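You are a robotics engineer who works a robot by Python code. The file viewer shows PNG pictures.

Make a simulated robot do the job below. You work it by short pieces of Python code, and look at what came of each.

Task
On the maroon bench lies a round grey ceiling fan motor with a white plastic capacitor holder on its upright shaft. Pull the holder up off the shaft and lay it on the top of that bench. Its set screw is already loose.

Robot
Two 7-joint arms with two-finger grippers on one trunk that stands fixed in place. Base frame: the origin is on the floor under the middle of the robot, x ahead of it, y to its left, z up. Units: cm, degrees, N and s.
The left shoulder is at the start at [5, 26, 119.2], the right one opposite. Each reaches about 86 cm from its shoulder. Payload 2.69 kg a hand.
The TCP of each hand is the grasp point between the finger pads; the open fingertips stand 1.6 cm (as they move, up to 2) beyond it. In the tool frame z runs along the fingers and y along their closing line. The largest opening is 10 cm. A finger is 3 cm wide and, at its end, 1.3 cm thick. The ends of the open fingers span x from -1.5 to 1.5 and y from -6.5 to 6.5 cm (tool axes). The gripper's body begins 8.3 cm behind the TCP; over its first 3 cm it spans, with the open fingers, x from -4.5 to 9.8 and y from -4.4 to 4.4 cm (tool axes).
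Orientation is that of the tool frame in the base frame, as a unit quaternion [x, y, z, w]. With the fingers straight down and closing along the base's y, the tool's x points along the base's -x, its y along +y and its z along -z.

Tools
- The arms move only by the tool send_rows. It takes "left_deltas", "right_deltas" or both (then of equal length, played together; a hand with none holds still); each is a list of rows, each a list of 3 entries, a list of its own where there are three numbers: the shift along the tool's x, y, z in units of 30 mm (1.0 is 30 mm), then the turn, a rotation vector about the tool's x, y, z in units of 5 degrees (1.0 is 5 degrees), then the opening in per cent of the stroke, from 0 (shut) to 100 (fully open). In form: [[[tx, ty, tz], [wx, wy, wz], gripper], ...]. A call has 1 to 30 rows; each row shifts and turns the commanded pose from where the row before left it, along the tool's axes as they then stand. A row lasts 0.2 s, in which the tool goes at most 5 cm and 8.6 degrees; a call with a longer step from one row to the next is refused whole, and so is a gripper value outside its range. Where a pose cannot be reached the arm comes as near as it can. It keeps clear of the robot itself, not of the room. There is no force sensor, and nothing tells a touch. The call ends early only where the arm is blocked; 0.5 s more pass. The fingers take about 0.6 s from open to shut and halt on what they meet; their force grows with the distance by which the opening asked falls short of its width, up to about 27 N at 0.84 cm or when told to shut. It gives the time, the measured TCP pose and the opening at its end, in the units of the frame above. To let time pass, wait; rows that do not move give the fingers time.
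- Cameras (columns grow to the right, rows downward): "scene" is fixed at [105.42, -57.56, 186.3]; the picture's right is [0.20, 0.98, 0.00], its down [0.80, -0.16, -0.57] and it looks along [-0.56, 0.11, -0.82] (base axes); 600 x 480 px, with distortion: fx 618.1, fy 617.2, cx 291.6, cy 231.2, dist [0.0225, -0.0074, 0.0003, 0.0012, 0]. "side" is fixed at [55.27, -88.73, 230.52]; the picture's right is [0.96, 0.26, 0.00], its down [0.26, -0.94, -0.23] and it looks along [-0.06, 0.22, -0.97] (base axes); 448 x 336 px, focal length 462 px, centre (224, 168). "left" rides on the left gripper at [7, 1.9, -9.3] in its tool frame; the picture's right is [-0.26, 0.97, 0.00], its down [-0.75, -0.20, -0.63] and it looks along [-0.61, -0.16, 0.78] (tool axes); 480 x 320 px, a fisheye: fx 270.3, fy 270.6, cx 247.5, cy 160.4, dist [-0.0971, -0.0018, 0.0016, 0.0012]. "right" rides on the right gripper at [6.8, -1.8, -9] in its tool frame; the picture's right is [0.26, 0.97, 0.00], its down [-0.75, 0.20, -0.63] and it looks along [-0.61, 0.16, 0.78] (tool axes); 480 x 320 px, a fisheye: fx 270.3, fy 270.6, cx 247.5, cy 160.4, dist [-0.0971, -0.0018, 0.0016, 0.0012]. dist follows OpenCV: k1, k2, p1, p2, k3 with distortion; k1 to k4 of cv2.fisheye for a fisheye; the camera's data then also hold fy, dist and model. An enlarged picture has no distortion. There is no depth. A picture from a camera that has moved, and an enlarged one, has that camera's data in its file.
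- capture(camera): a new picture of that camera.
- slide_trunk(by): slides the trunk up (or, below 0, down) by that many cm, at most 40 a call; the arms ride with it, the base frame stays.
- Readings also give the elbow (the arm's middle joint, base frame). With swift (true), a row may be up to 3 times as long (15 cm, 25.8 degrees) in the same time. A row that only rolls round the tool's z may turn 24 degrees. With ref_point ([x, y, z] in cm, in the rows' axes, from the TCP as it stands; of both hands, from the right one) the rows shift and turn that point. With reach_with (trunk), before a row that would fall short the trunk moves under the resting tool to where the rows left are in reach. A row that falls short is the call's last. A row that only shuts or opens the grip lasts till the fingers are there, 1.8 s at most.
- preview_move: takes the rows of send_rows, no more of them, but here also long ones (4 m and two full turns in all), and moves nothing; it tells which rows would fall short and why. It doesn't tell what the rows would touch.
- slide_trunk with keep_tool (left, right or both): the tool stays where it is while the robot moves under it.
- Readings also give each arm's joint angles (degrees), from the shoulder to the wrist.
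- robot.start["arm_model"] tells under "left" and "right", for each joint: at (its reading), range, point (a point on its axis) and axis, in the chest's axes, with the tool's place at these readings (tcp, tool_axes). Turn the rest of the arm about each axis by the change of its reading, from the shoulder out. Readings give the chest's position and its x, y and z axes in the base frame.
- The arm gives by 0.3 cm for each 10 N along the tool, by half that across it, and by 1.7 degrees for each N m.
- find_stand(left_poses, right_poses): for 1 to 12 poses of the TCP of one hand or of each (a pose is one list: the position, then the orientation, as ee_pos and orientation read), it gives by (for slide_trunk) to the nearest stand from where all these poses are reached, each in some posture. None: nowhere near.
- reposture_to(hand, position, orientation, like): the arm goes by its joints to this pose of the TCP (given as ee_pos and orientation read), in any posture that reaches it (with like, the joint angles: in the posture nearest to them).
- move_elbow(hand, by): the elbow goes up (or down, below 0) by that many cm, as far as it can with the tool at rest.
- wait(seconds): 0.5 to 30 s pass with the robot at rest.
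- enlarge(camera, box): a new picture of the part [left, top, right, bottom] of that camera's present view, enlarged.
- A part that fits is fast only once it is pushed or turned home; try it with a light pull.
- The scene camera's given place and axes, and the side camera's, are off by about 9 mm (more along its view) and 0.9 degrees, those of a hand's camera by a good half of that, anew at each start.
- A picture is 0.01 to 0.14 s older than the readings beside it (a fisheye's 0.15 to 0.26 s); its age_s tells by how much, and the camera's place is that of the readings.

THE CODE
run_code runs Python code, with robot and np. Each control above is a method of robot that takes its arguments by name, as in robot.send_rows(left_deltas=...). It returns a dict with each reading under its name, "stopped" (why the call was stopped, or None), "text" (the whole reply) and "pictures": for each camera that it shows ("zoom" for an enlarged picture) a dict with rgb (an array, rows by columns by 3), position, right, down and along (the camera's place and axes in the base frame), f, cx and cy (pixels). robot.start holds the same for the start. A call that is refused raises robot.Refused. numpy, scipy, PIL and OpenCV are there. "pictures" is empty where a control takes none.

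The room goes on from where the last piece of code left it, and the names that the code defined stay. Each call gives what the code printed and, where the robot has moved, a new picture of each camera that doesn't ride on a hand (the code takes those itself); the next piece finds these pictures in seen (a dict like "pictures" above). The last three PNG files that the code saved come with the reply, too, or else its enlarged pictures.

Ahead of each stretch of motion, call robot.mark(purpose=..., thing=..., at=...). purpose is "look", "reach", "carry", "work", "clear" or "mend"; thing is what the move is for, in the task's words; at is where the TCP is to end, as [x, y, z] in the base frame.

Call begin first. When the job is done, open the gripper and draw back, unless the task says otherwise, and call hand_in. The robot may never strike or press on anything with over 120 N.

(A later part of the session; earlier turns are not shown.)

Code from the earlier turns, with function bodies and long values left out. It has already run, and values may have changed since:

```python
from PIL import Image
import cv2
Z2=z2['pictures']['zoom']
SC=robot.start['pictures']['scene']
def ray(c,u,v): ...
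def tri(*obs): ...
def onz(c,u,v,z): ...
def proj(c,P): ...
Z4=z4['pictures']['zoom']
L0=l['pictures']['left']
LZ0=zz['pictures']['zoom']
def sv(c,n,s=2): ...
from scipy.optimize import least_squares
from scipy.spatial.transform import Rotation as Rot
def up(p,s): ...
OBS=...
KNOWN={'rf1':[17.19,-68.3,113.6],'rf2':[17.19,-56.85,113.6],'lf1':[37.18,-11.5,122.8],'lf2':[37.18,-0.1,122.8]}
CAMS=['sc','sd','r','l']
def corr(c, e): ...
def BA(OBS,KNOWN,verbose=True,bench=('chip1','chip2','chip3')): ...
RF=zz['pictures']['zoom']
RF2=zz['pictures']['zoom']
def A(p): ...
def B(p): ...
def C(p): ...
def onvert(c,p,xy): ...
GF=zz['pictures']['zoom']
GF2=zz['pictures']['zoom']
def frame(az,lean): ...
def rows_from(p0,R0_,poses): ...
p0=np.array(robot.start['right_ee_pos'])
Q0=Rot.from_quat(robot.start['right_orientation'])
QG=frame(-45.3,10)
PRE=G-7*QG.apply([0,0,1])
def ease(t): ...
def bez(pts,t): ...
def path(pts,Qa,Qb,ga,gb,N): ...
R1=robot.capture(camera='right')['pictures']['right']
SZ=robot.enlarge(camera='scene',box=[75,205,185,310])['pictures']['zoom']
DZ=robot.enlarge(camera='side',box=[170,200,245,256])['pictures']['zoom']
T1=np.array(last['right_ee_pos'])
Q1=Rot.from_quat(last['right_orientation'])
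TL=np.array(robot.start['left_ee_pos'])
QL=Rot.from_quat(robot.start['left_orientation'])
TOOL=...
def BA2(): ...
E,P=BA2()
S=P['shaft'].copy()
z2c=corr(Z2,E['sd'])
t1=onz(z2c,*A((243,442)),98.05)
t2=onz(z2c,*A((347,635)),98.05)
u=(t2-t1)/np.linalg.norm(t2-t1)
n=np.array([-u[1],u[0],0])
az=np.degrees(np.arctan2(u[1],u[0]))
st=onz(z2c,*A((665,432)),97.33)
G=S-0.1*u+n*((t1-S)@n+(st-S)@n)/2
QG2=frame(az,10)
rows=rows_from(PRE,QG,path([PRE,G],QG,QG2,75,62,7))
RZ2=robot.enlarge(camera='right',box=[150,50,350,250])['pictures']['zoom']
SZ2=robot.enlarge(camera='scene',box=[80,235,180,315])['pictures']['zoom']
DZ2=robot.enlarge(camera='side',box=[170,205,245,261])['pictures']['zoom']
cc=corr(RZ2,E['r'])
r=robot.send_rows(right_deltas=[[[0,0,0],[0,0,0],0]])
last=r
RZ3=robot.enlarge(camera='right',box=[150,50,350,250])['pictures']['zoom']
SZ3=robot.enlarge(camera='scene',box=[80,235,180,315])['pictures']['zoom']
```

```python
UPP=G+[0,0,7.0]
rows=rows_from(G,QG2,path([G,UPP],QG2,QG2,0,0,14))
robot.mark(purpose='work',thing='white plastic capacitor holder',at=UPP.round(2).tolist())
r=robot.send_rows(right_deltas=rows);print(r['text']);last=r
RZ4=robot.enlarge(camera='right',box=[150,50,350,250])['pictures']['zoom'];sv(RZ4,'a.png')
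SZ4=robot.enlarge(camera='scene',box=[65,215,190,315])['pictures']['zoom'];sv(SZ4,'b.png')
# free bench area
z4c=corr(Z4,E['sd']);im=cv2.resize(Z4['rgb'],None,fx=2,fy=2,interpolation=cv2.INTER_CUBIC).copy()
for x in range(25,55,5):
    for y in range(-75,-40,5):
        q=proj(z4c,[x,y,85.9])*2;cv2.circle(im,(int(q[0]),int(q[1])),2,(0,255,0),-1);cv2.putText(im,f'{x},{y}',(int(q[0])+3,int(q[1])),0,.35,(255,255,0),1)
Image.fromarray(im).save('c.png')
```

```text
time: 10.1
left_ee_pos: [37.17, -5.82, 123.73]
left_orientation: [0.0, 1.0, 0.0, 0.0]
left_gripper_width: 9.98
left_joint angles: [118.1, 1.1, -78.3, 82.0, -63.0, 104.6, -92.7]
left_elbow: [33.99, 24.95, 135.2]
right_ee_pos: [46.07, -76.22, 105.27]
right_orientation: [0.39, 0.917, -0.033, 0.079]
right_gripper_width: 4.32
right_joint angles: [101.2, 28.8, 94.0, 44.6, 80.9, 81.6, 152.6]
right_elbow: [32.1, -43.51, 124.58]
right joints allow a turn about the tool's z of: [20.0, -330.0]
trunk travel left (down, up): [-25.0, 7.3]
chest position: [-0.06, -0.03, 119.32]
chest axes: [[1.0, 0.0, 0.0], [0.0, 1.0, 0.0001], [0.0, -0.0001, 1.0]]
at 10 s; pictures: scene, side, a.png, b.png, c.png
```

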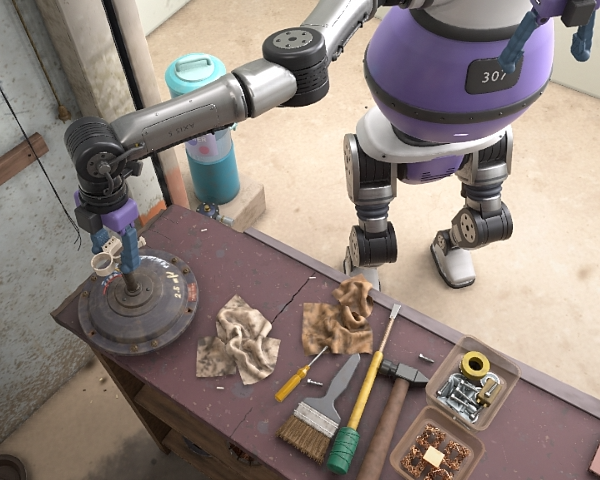

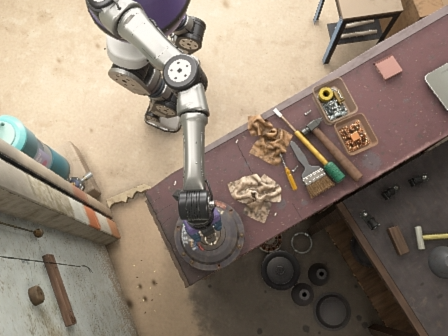

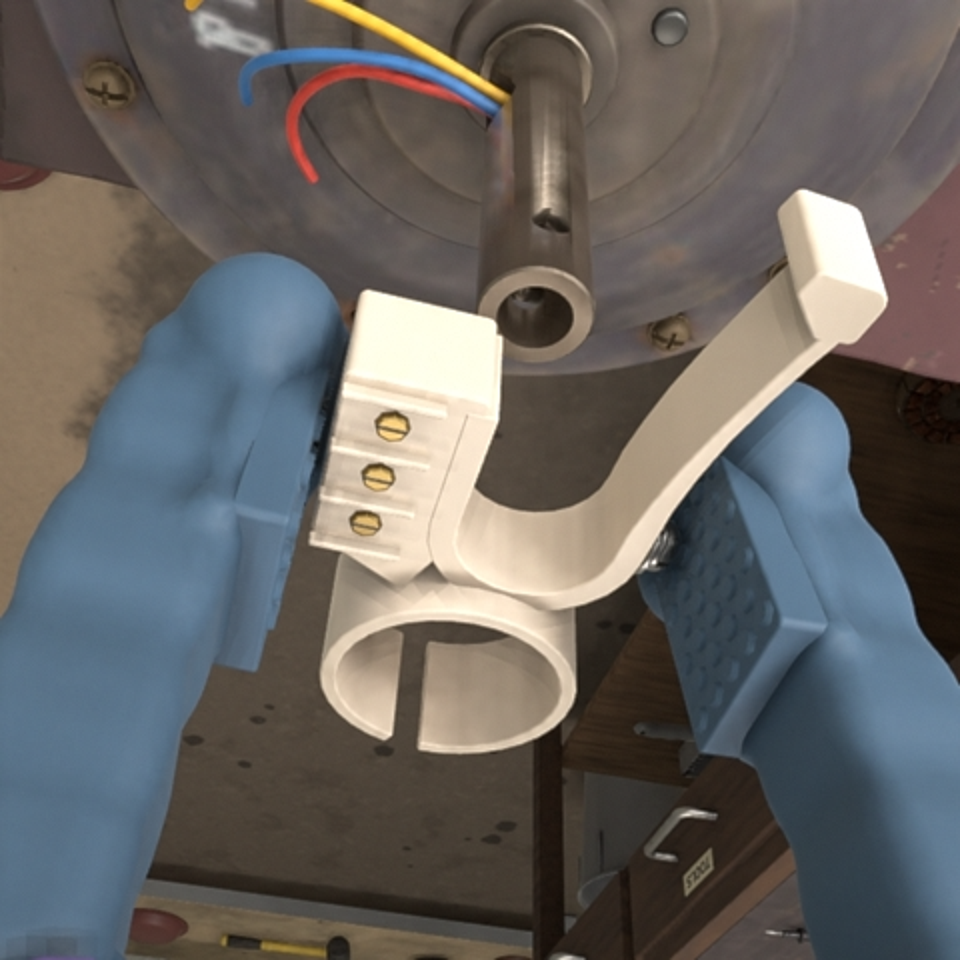

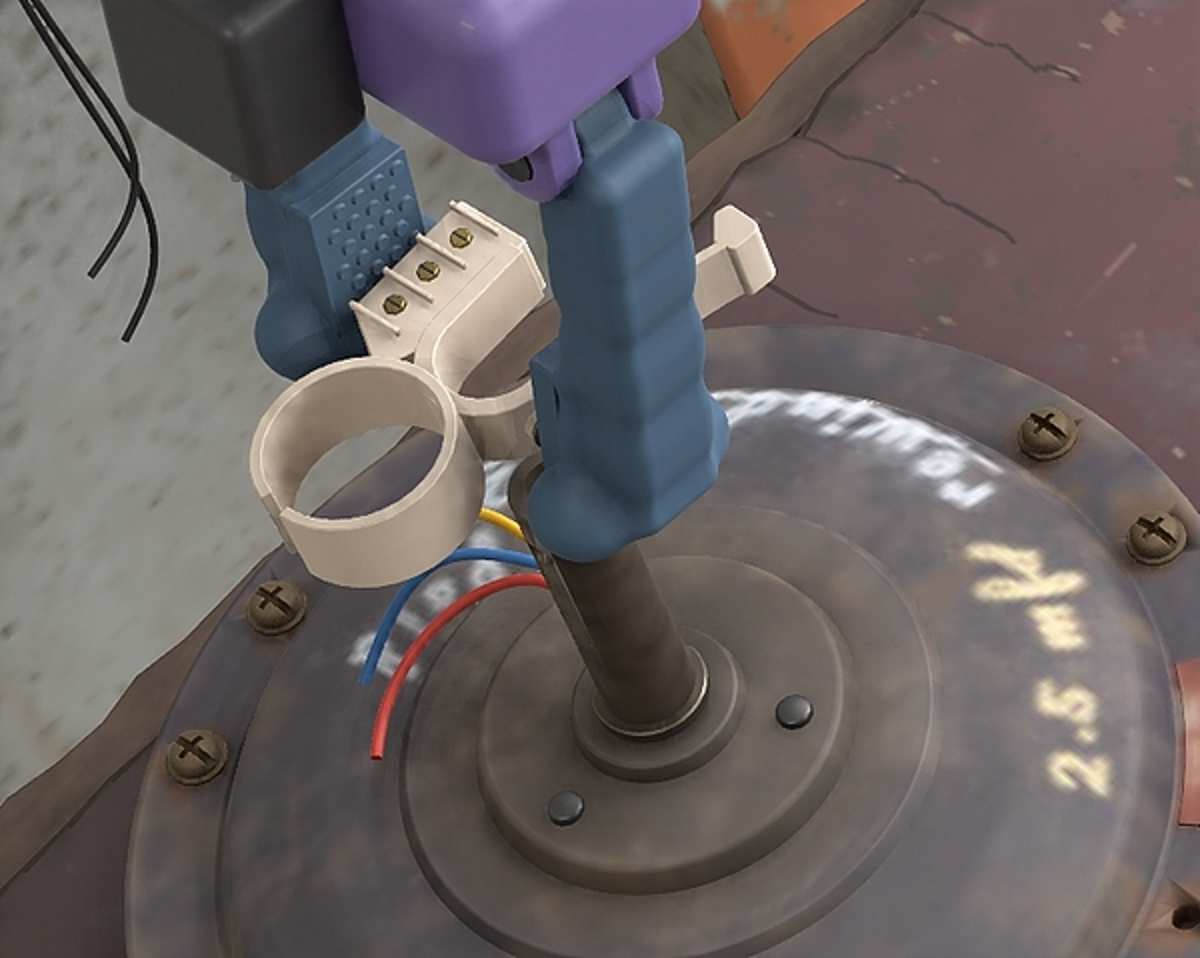

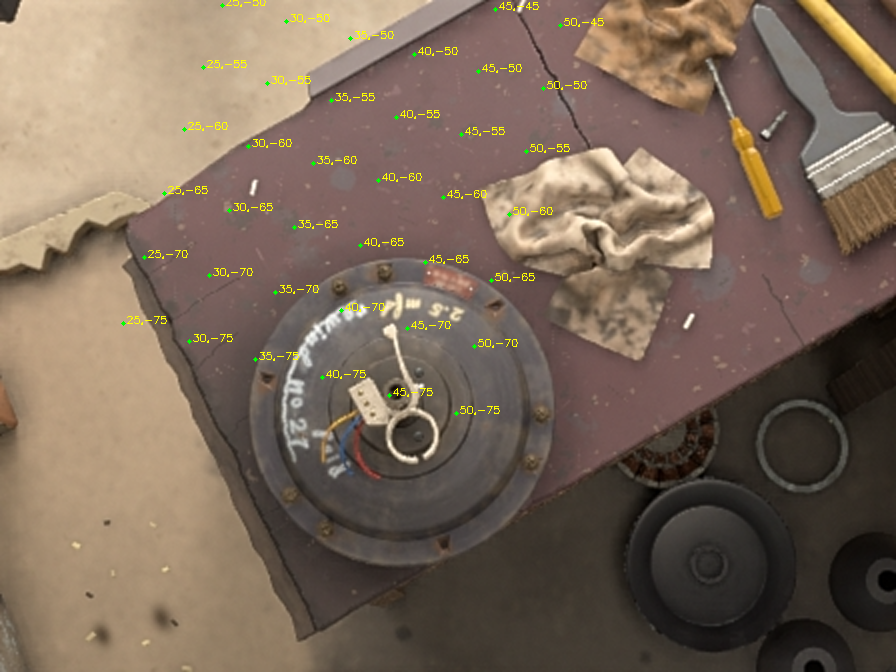

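```python
QP=frame(az,0);PL=np.array([40.5,-58.0,87.95]);ABV=PL+[0,0,1.8]
poses=path([UPP,[42.5,-64.5,106],[40.5,-58,103],ABV],QG2,QP,0,0,15)
for q,Q,g in poses: print(q,round(np.linalg.norm(q[:2]-S[:2]),1))
rows=rows_from(UPP,QG2,poses)
print(robot.preview_move(right_deltas=rows)['text'])
robot.mark(purpose='carry',thing='white plastic capacitor holder',at=PL.round(2).tolist())
r=robot.send_rows(right_deltas=rows);print(r['text']);last=r
R5=robot.capture(camera='right')['pictures']['right']
RZ5=robot.enlarge(camera='right',box=[110,10,390,290])['pictures']['zoom'];sv(RZ5,'a.png')
c=proj(corr(SC,E['sc']),[40.5,-58,87]);print(c)
SZ5=robot.enlarge(camera='scene',box=[int(c[0]-50),int(c[1]-40),int(c[0]+50),int(c[1]+40)])['pictures']['zoom'];sv(SZ5,'b.png')
sv(R5,'c.png',2.5)
```

```text
[ 45.95 -75.79 105.13] 0.5
[ 45.58 -74.56 105.2 ] 1.7
[ 45.02 -72.75 105.25] 3.6
[ 44.35 -70.55 105.18] 5.9
[ 43.63 -68.19 104.9 ] 8.4
[ 42.91 -65.84 104.32] 10.8
[ 42.25 -63.69 103.37] 13.1
[ 41.68 -61.83 101.99] 15.0
[ 41.23 -60.36 100.21] 16.5
[ 40.9  -59.29  98.1 ] 17.7
[ 40.68 -58.59  95.81] 18.4
[ 40.56 -58.21  93.56] 18.8
[ 40.51 -58.05  91.61] 19.0
[ 40.5  -58.    90.25] 19.0
[ 40.5  -58.    89.75] 19.0
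every row is in reach
time: 13.6
left_ee_pos: [37.18, -5.81, 123.73]
left_orientation: [0.0, 1.0, 0.0, 0.0]
left_gripper_width: 9.98
left_joint angles: [118.3, 1.0, -78.1, 81.6, -62.8, 104.9, -92.8]
left_elbow: [33.86, 24.57, 134.92]
right_ee_pos: [40.49, -58.06, 89.66]
right_orientation: [0.391, 0.92, -0.001, 0.002]
right_gripper_width: 4.32
right_joint angles: [92.1, -1.0, 107.3, 90.9, 88.2, 72.5, 136.7]
right_elbow: [37.91, -27.16, 119.56]
right joints allow a turn about the tool's z of: [30.0, -310.0]
trunk travel left (down, up): [-25.0, 7.3]
chest position: [0.05, -0.04, 119.03]
chest axes: [[1.0, 0.0, 0.0], [0.0, 1.0, 0.0], [0.0, 0.0, 1.0]]
[234.65 261.11]
at 14 s; pictures: scene, side, a.png, b.png, c.png
```

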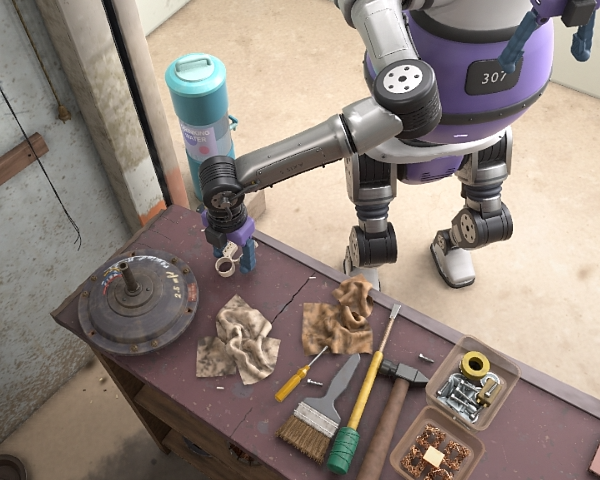

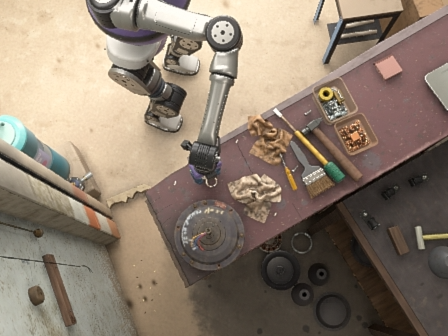

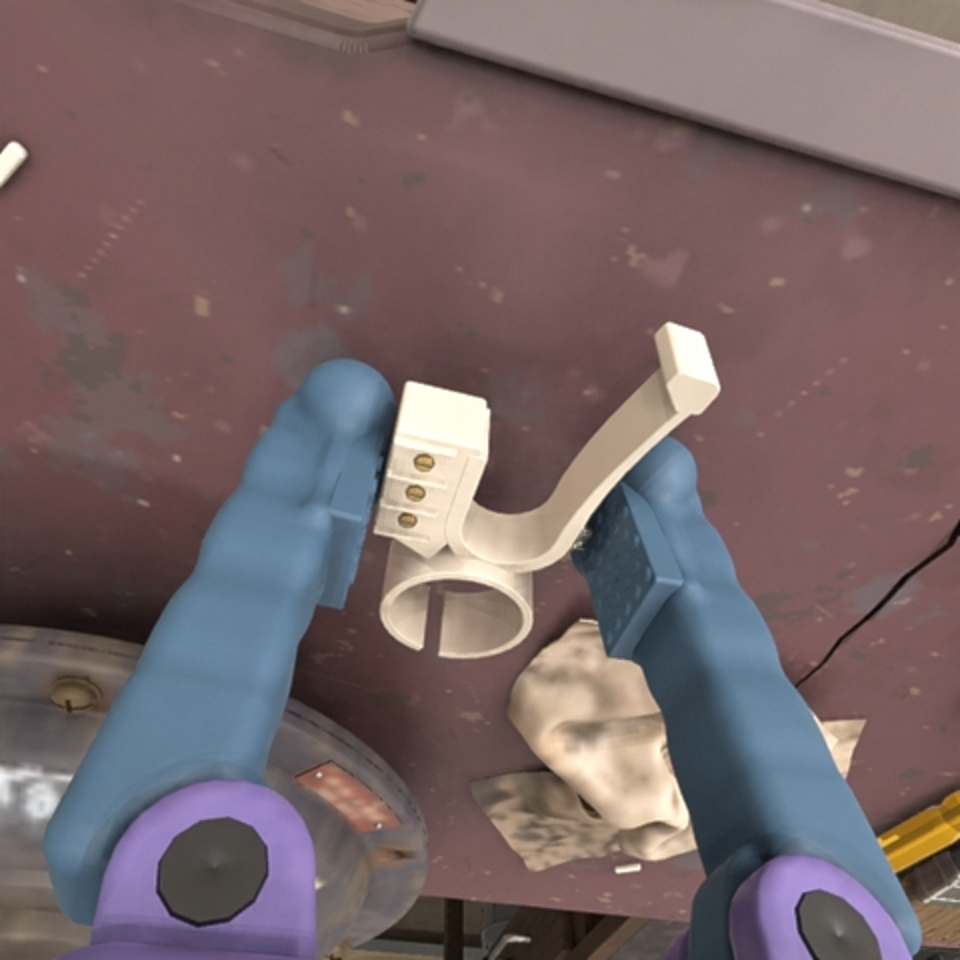

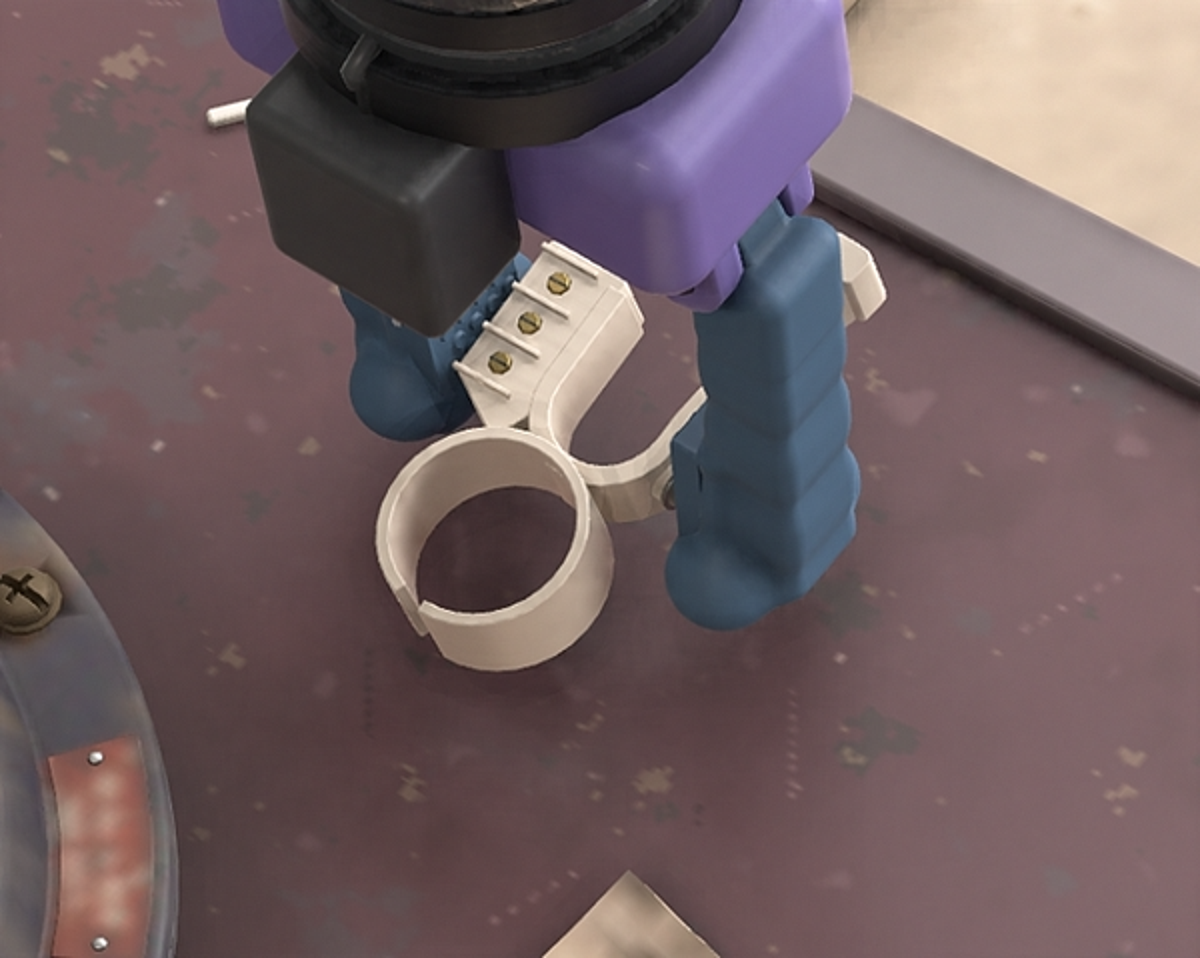

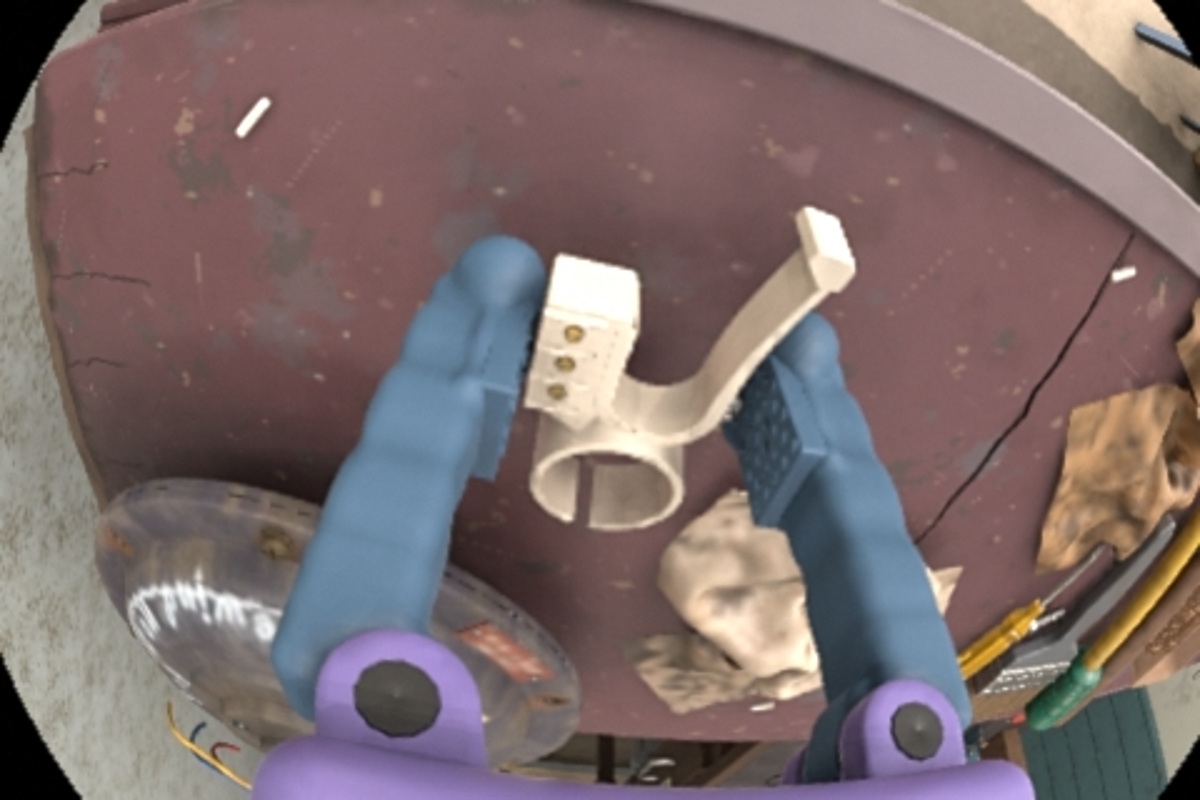

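```python
a,b=corr(SZ5,E['sc']),corr(RZ5,E['r'])
for nm,p,q in [('s',(157,446),(176,458)),('s',(1076,389),(807,208)),('s',(1037,457),(777,282)),('s',(875,378),(634,258)),('s',(163,199),(21,277)),('s',(51,493),(89,514)),('term1',(559,283),(424,462)),('term3',(500,362),(407,520)),('gap top',(421,603),(439,657))]:
    x=tri((a,*up(p,2)),(b,*up(q,2)));print(nm,*x)
print('ring bottom at gap',onz(b,*up((443,590),2),87.5),tri((a,*up((436,640),2)),(b,*up((443,588),2))))
print('chip1',tri((corr(SC,E['sc']),*up((408,460),2)),(corr(R5,E['r']),*up((253,117),2.5))))
```

```text
s [ 37.49 -65.1   85.82] [0.03, 0.03]
s [ 39.67 -50.31  85.88] [0.03, 0.03]
s [ 40.81 -51.18  85.87] [0.04, 0.04]
s [ 38.8  -53.51  85.95] [0.06, 0.06]
s [ 32.68 -64.43  85.89] [0.03, 0.03]
s [ 37.72 -67.26  86.25] [0.65, 0.65]
term1 [ 38.58 -58.23  89.94] [0.02, 0.02]
term3 [ 39.67 -59.36  89.67] [0.02, 0.02]
gap top [ 43.66 -61.18  89.43] [0.03, 0.03]
ring bottom at gap [ 43.41 -61.    87.5 ] (array([ 43.27, -61.  ,  87.58]), [0.08, 0.08])
chip1 (array([ 31.2 , -62.93,  86.02]), [0.03, 0.03])
at 14 s; pictures: none, as the robot has not moved
```

```python
PL=ABV-[0,0,1.72]
rows=rows_from(ABV,QP,path([ABV,PL],QP,QP,0,0,5))
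r=robot.send_rows(right_deltas=rows);print(r['right_ee_pos'],r['right_orientation'],r['right_gripper_width'],r['stopped'])
if r['stopped'] is None:
    robot.mark(purpose='clear',thing='white plastic capacitor holder',at=(PL+[-2,2,15]).round(2).tolist())
    r=robot.send_rows(right_deltas=[[[0,0,0],[0,0,0],g] for g in (42,48,56,66)]);print(r['text'])
RZ6=robot.enlarge(camera='right',box=[110,10,390,290])['pictures']['zoom'];sv(RZ6,'a.png')
SZ6=robot.enlarge(camera='scene',box=[184,221,284,301])['pictures']['zoom'];sv(SZ6,'b.png')
```

```text
[40.38, -57.96, 88.06] [0.391, 0.92, -0.001, 0.002] 4.32 None
time: 16.5
left_ee_pos: [37.18, -5.82, 123.73]
left_orientation: [0.0, 1.0, 0.0, 0.0]
left_gripper_width: 9.98
left_joint angles: [118.3, 1.0, -78.1, 81.6, -62.8, 104.9, -92.8]
left_elbow: [33.86, 24.57, 134.92]
right_ee_pos: [40.38, -57.97, 88.08]
right_orientation: [0.392, 0.92, -0.002, 0.001]
right_gripper_width: 6.58
right_joint angles: [90.5, -0.4, 108.5, 89.9, 89.4, 71.4, 136.8]
right_elbow: [38.13, -27.59, 118.56]
right joints allow a turn about the tool's z of: [30.0, -310.0]
trunk travel left (down, up): [-25.0, 7.3]
chest position: [0.05, -0.04, 119.03]
chest axes: [[1.0, 0.0, 0.0], [0.0, 1.0, 0.0], [0.0, 0.0, 1.0]]
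at 17 s; pictures: scene, side, a.png, b.png
```

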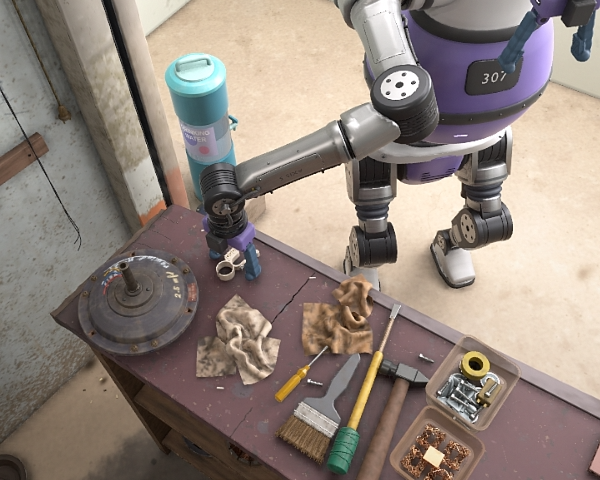

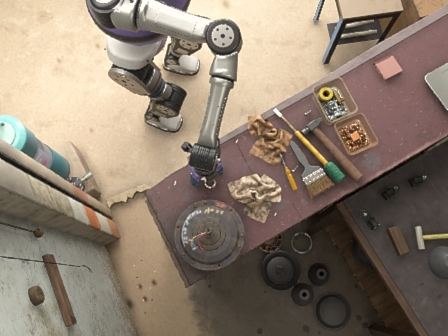

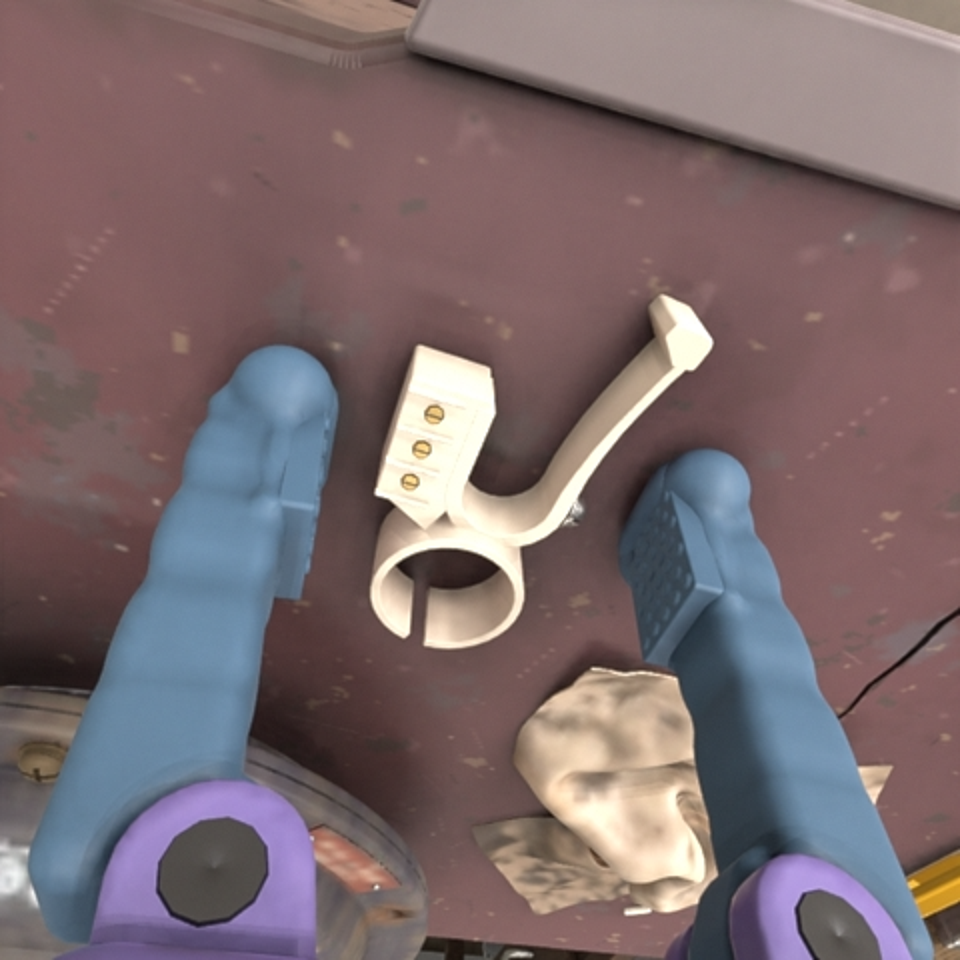

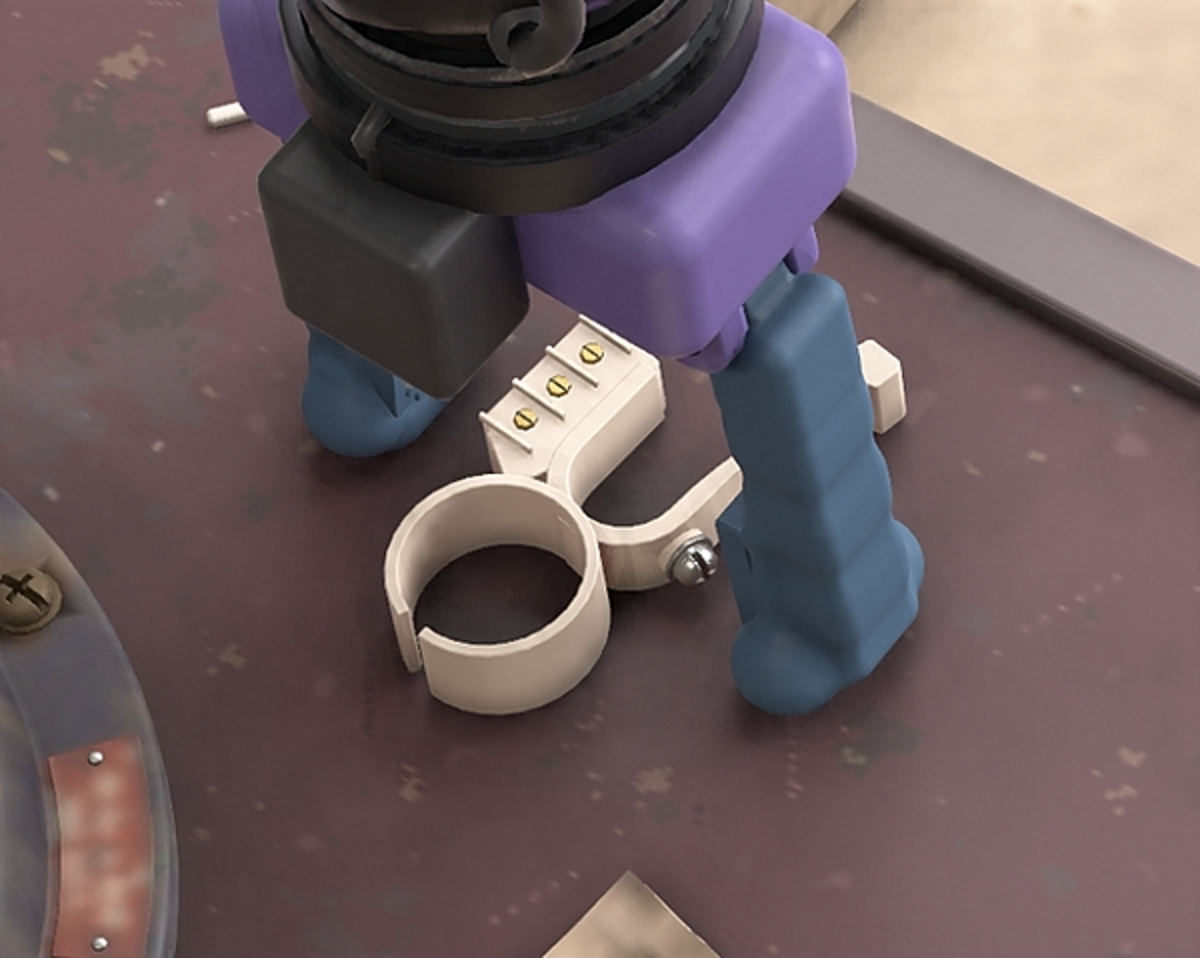

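```python
END=PL+[-4,3,17]
rows=rows_from(PL,QP,path([PL,PL+[0,0,11],END],QP,QP,66,100,9))
robot.mark(purpose='clear',thing='white plastic capacitor holder',at=END.round(2).tolist())
r=robot.send_rows(right_deltas=rows);print(r['text'])
F3=robot.enlarge(camera='scene',box=[40,190,290,390])['pictures']['zoom'];sv(F3,'a.png')
F4=robot.enlarge(camera='side',box=[130,140,310,295])['pictures']['zoom'];sv(F4,'b.png')
now=robot.capture(camera='scene')['pictures']['scene']
d=np.abs(now['rgb'].astype(int)-SC['rgb'].astype(int)).max(2);Image.fromarray(np.clip(d*3,0,255).astype(np.uint8)).save('c.png')
```

```text
time: 18.6
left_ee_pos: [37.16, -5.81, 123.74]
left_orientation: [0.0, 1.0, 0.0, 0.0]
left_gripper_width: 9.98
left_joint angles: [118.2, 1.0, -78.2, 81.7, -62.9, 104.8, -92.8]
left_elbow: [33.74, 24.55, 134.96]
right_ee_pos: [36.6, -55.06, 105.0]
right_orientation: [0.392, 0.92, -0.001, 0.002]
right_gripper_width: 9.88
right_joint angles: [106.5, -8.6, 94.6, 103.9, 74.9, 84.0, 132.3]
right_elbow: [36.73, -23.02, 128.42]
right joints allow a turn about the tool's z of: [40.0, -360.0]
trunk travel left (down, up): [-25.0, 7.3]
chest position: [-0.1, 0.18, 119.14]
chest axes: [[1.0, 0.0, 0.0001], [0.0, 1.0, -0.0001], [-0.0001, 0.0001, 1.0]]
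at 19 s; pictures: scene, side, a.png, b.png, c.png
```

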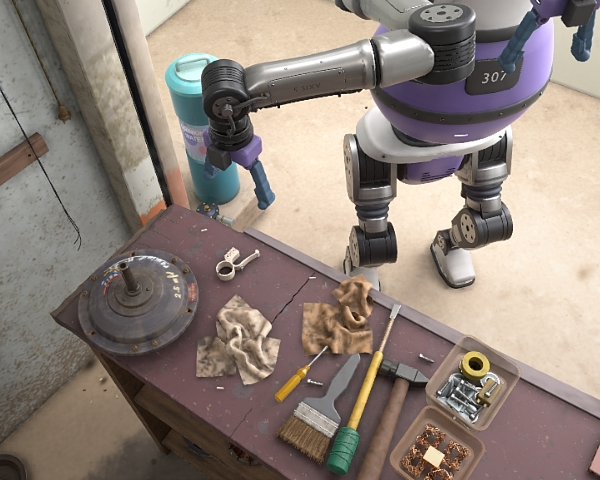

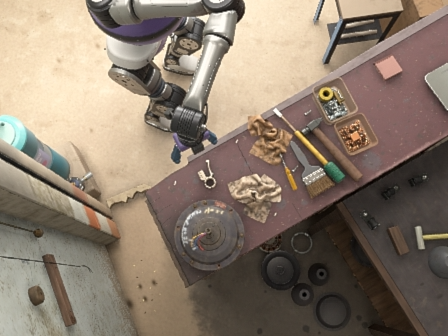

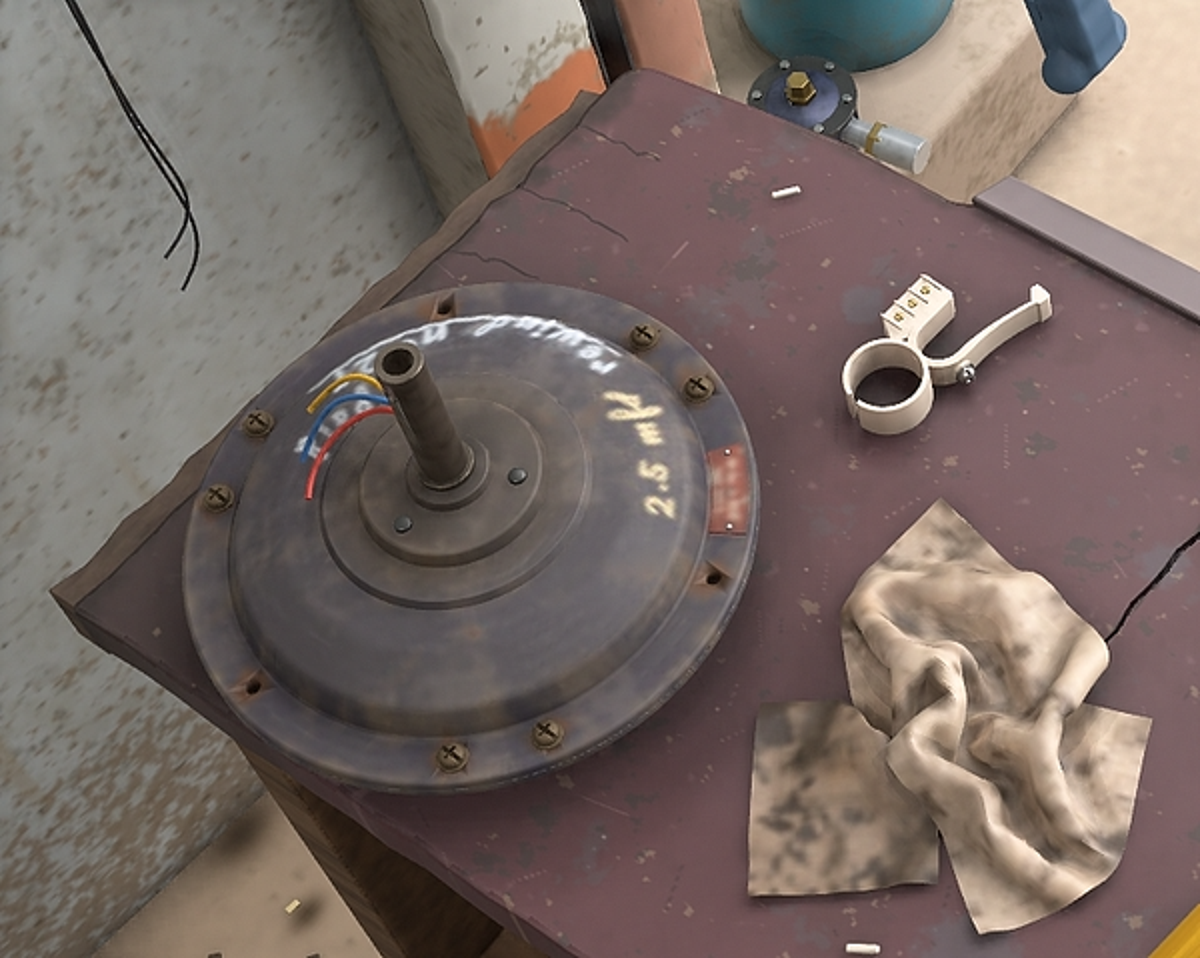

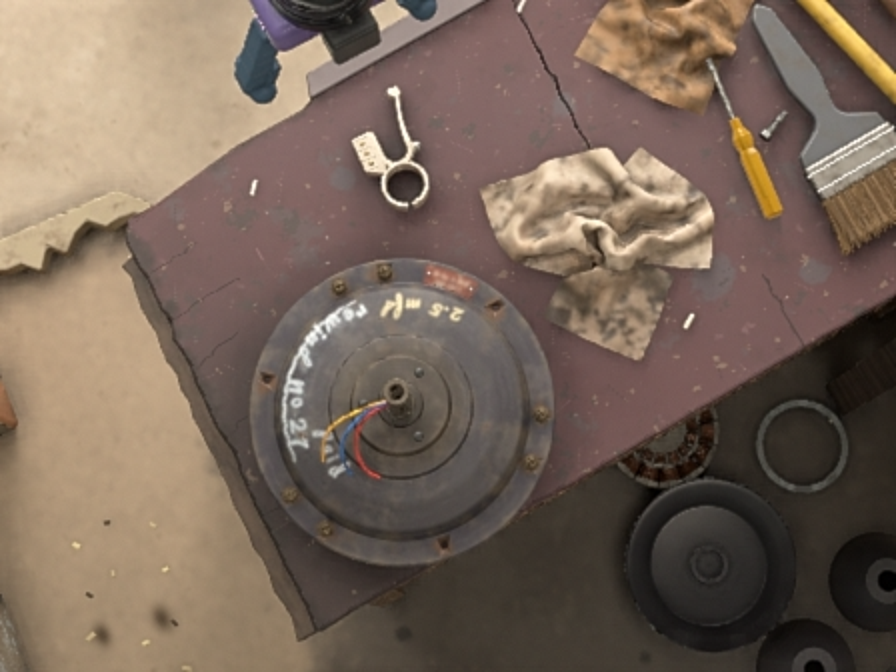

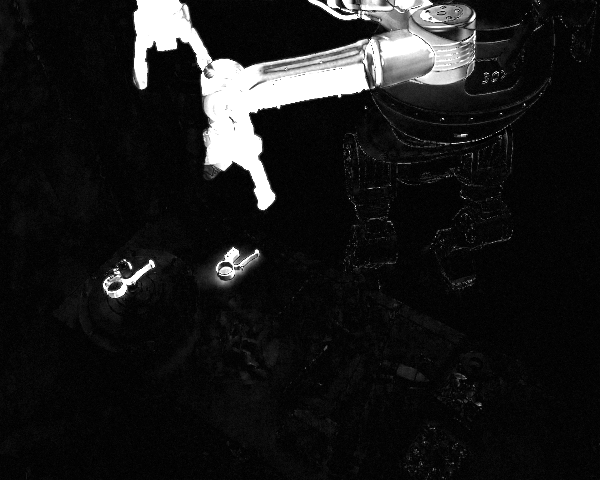

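Request:
hand_in()

```text
Handed in.
```

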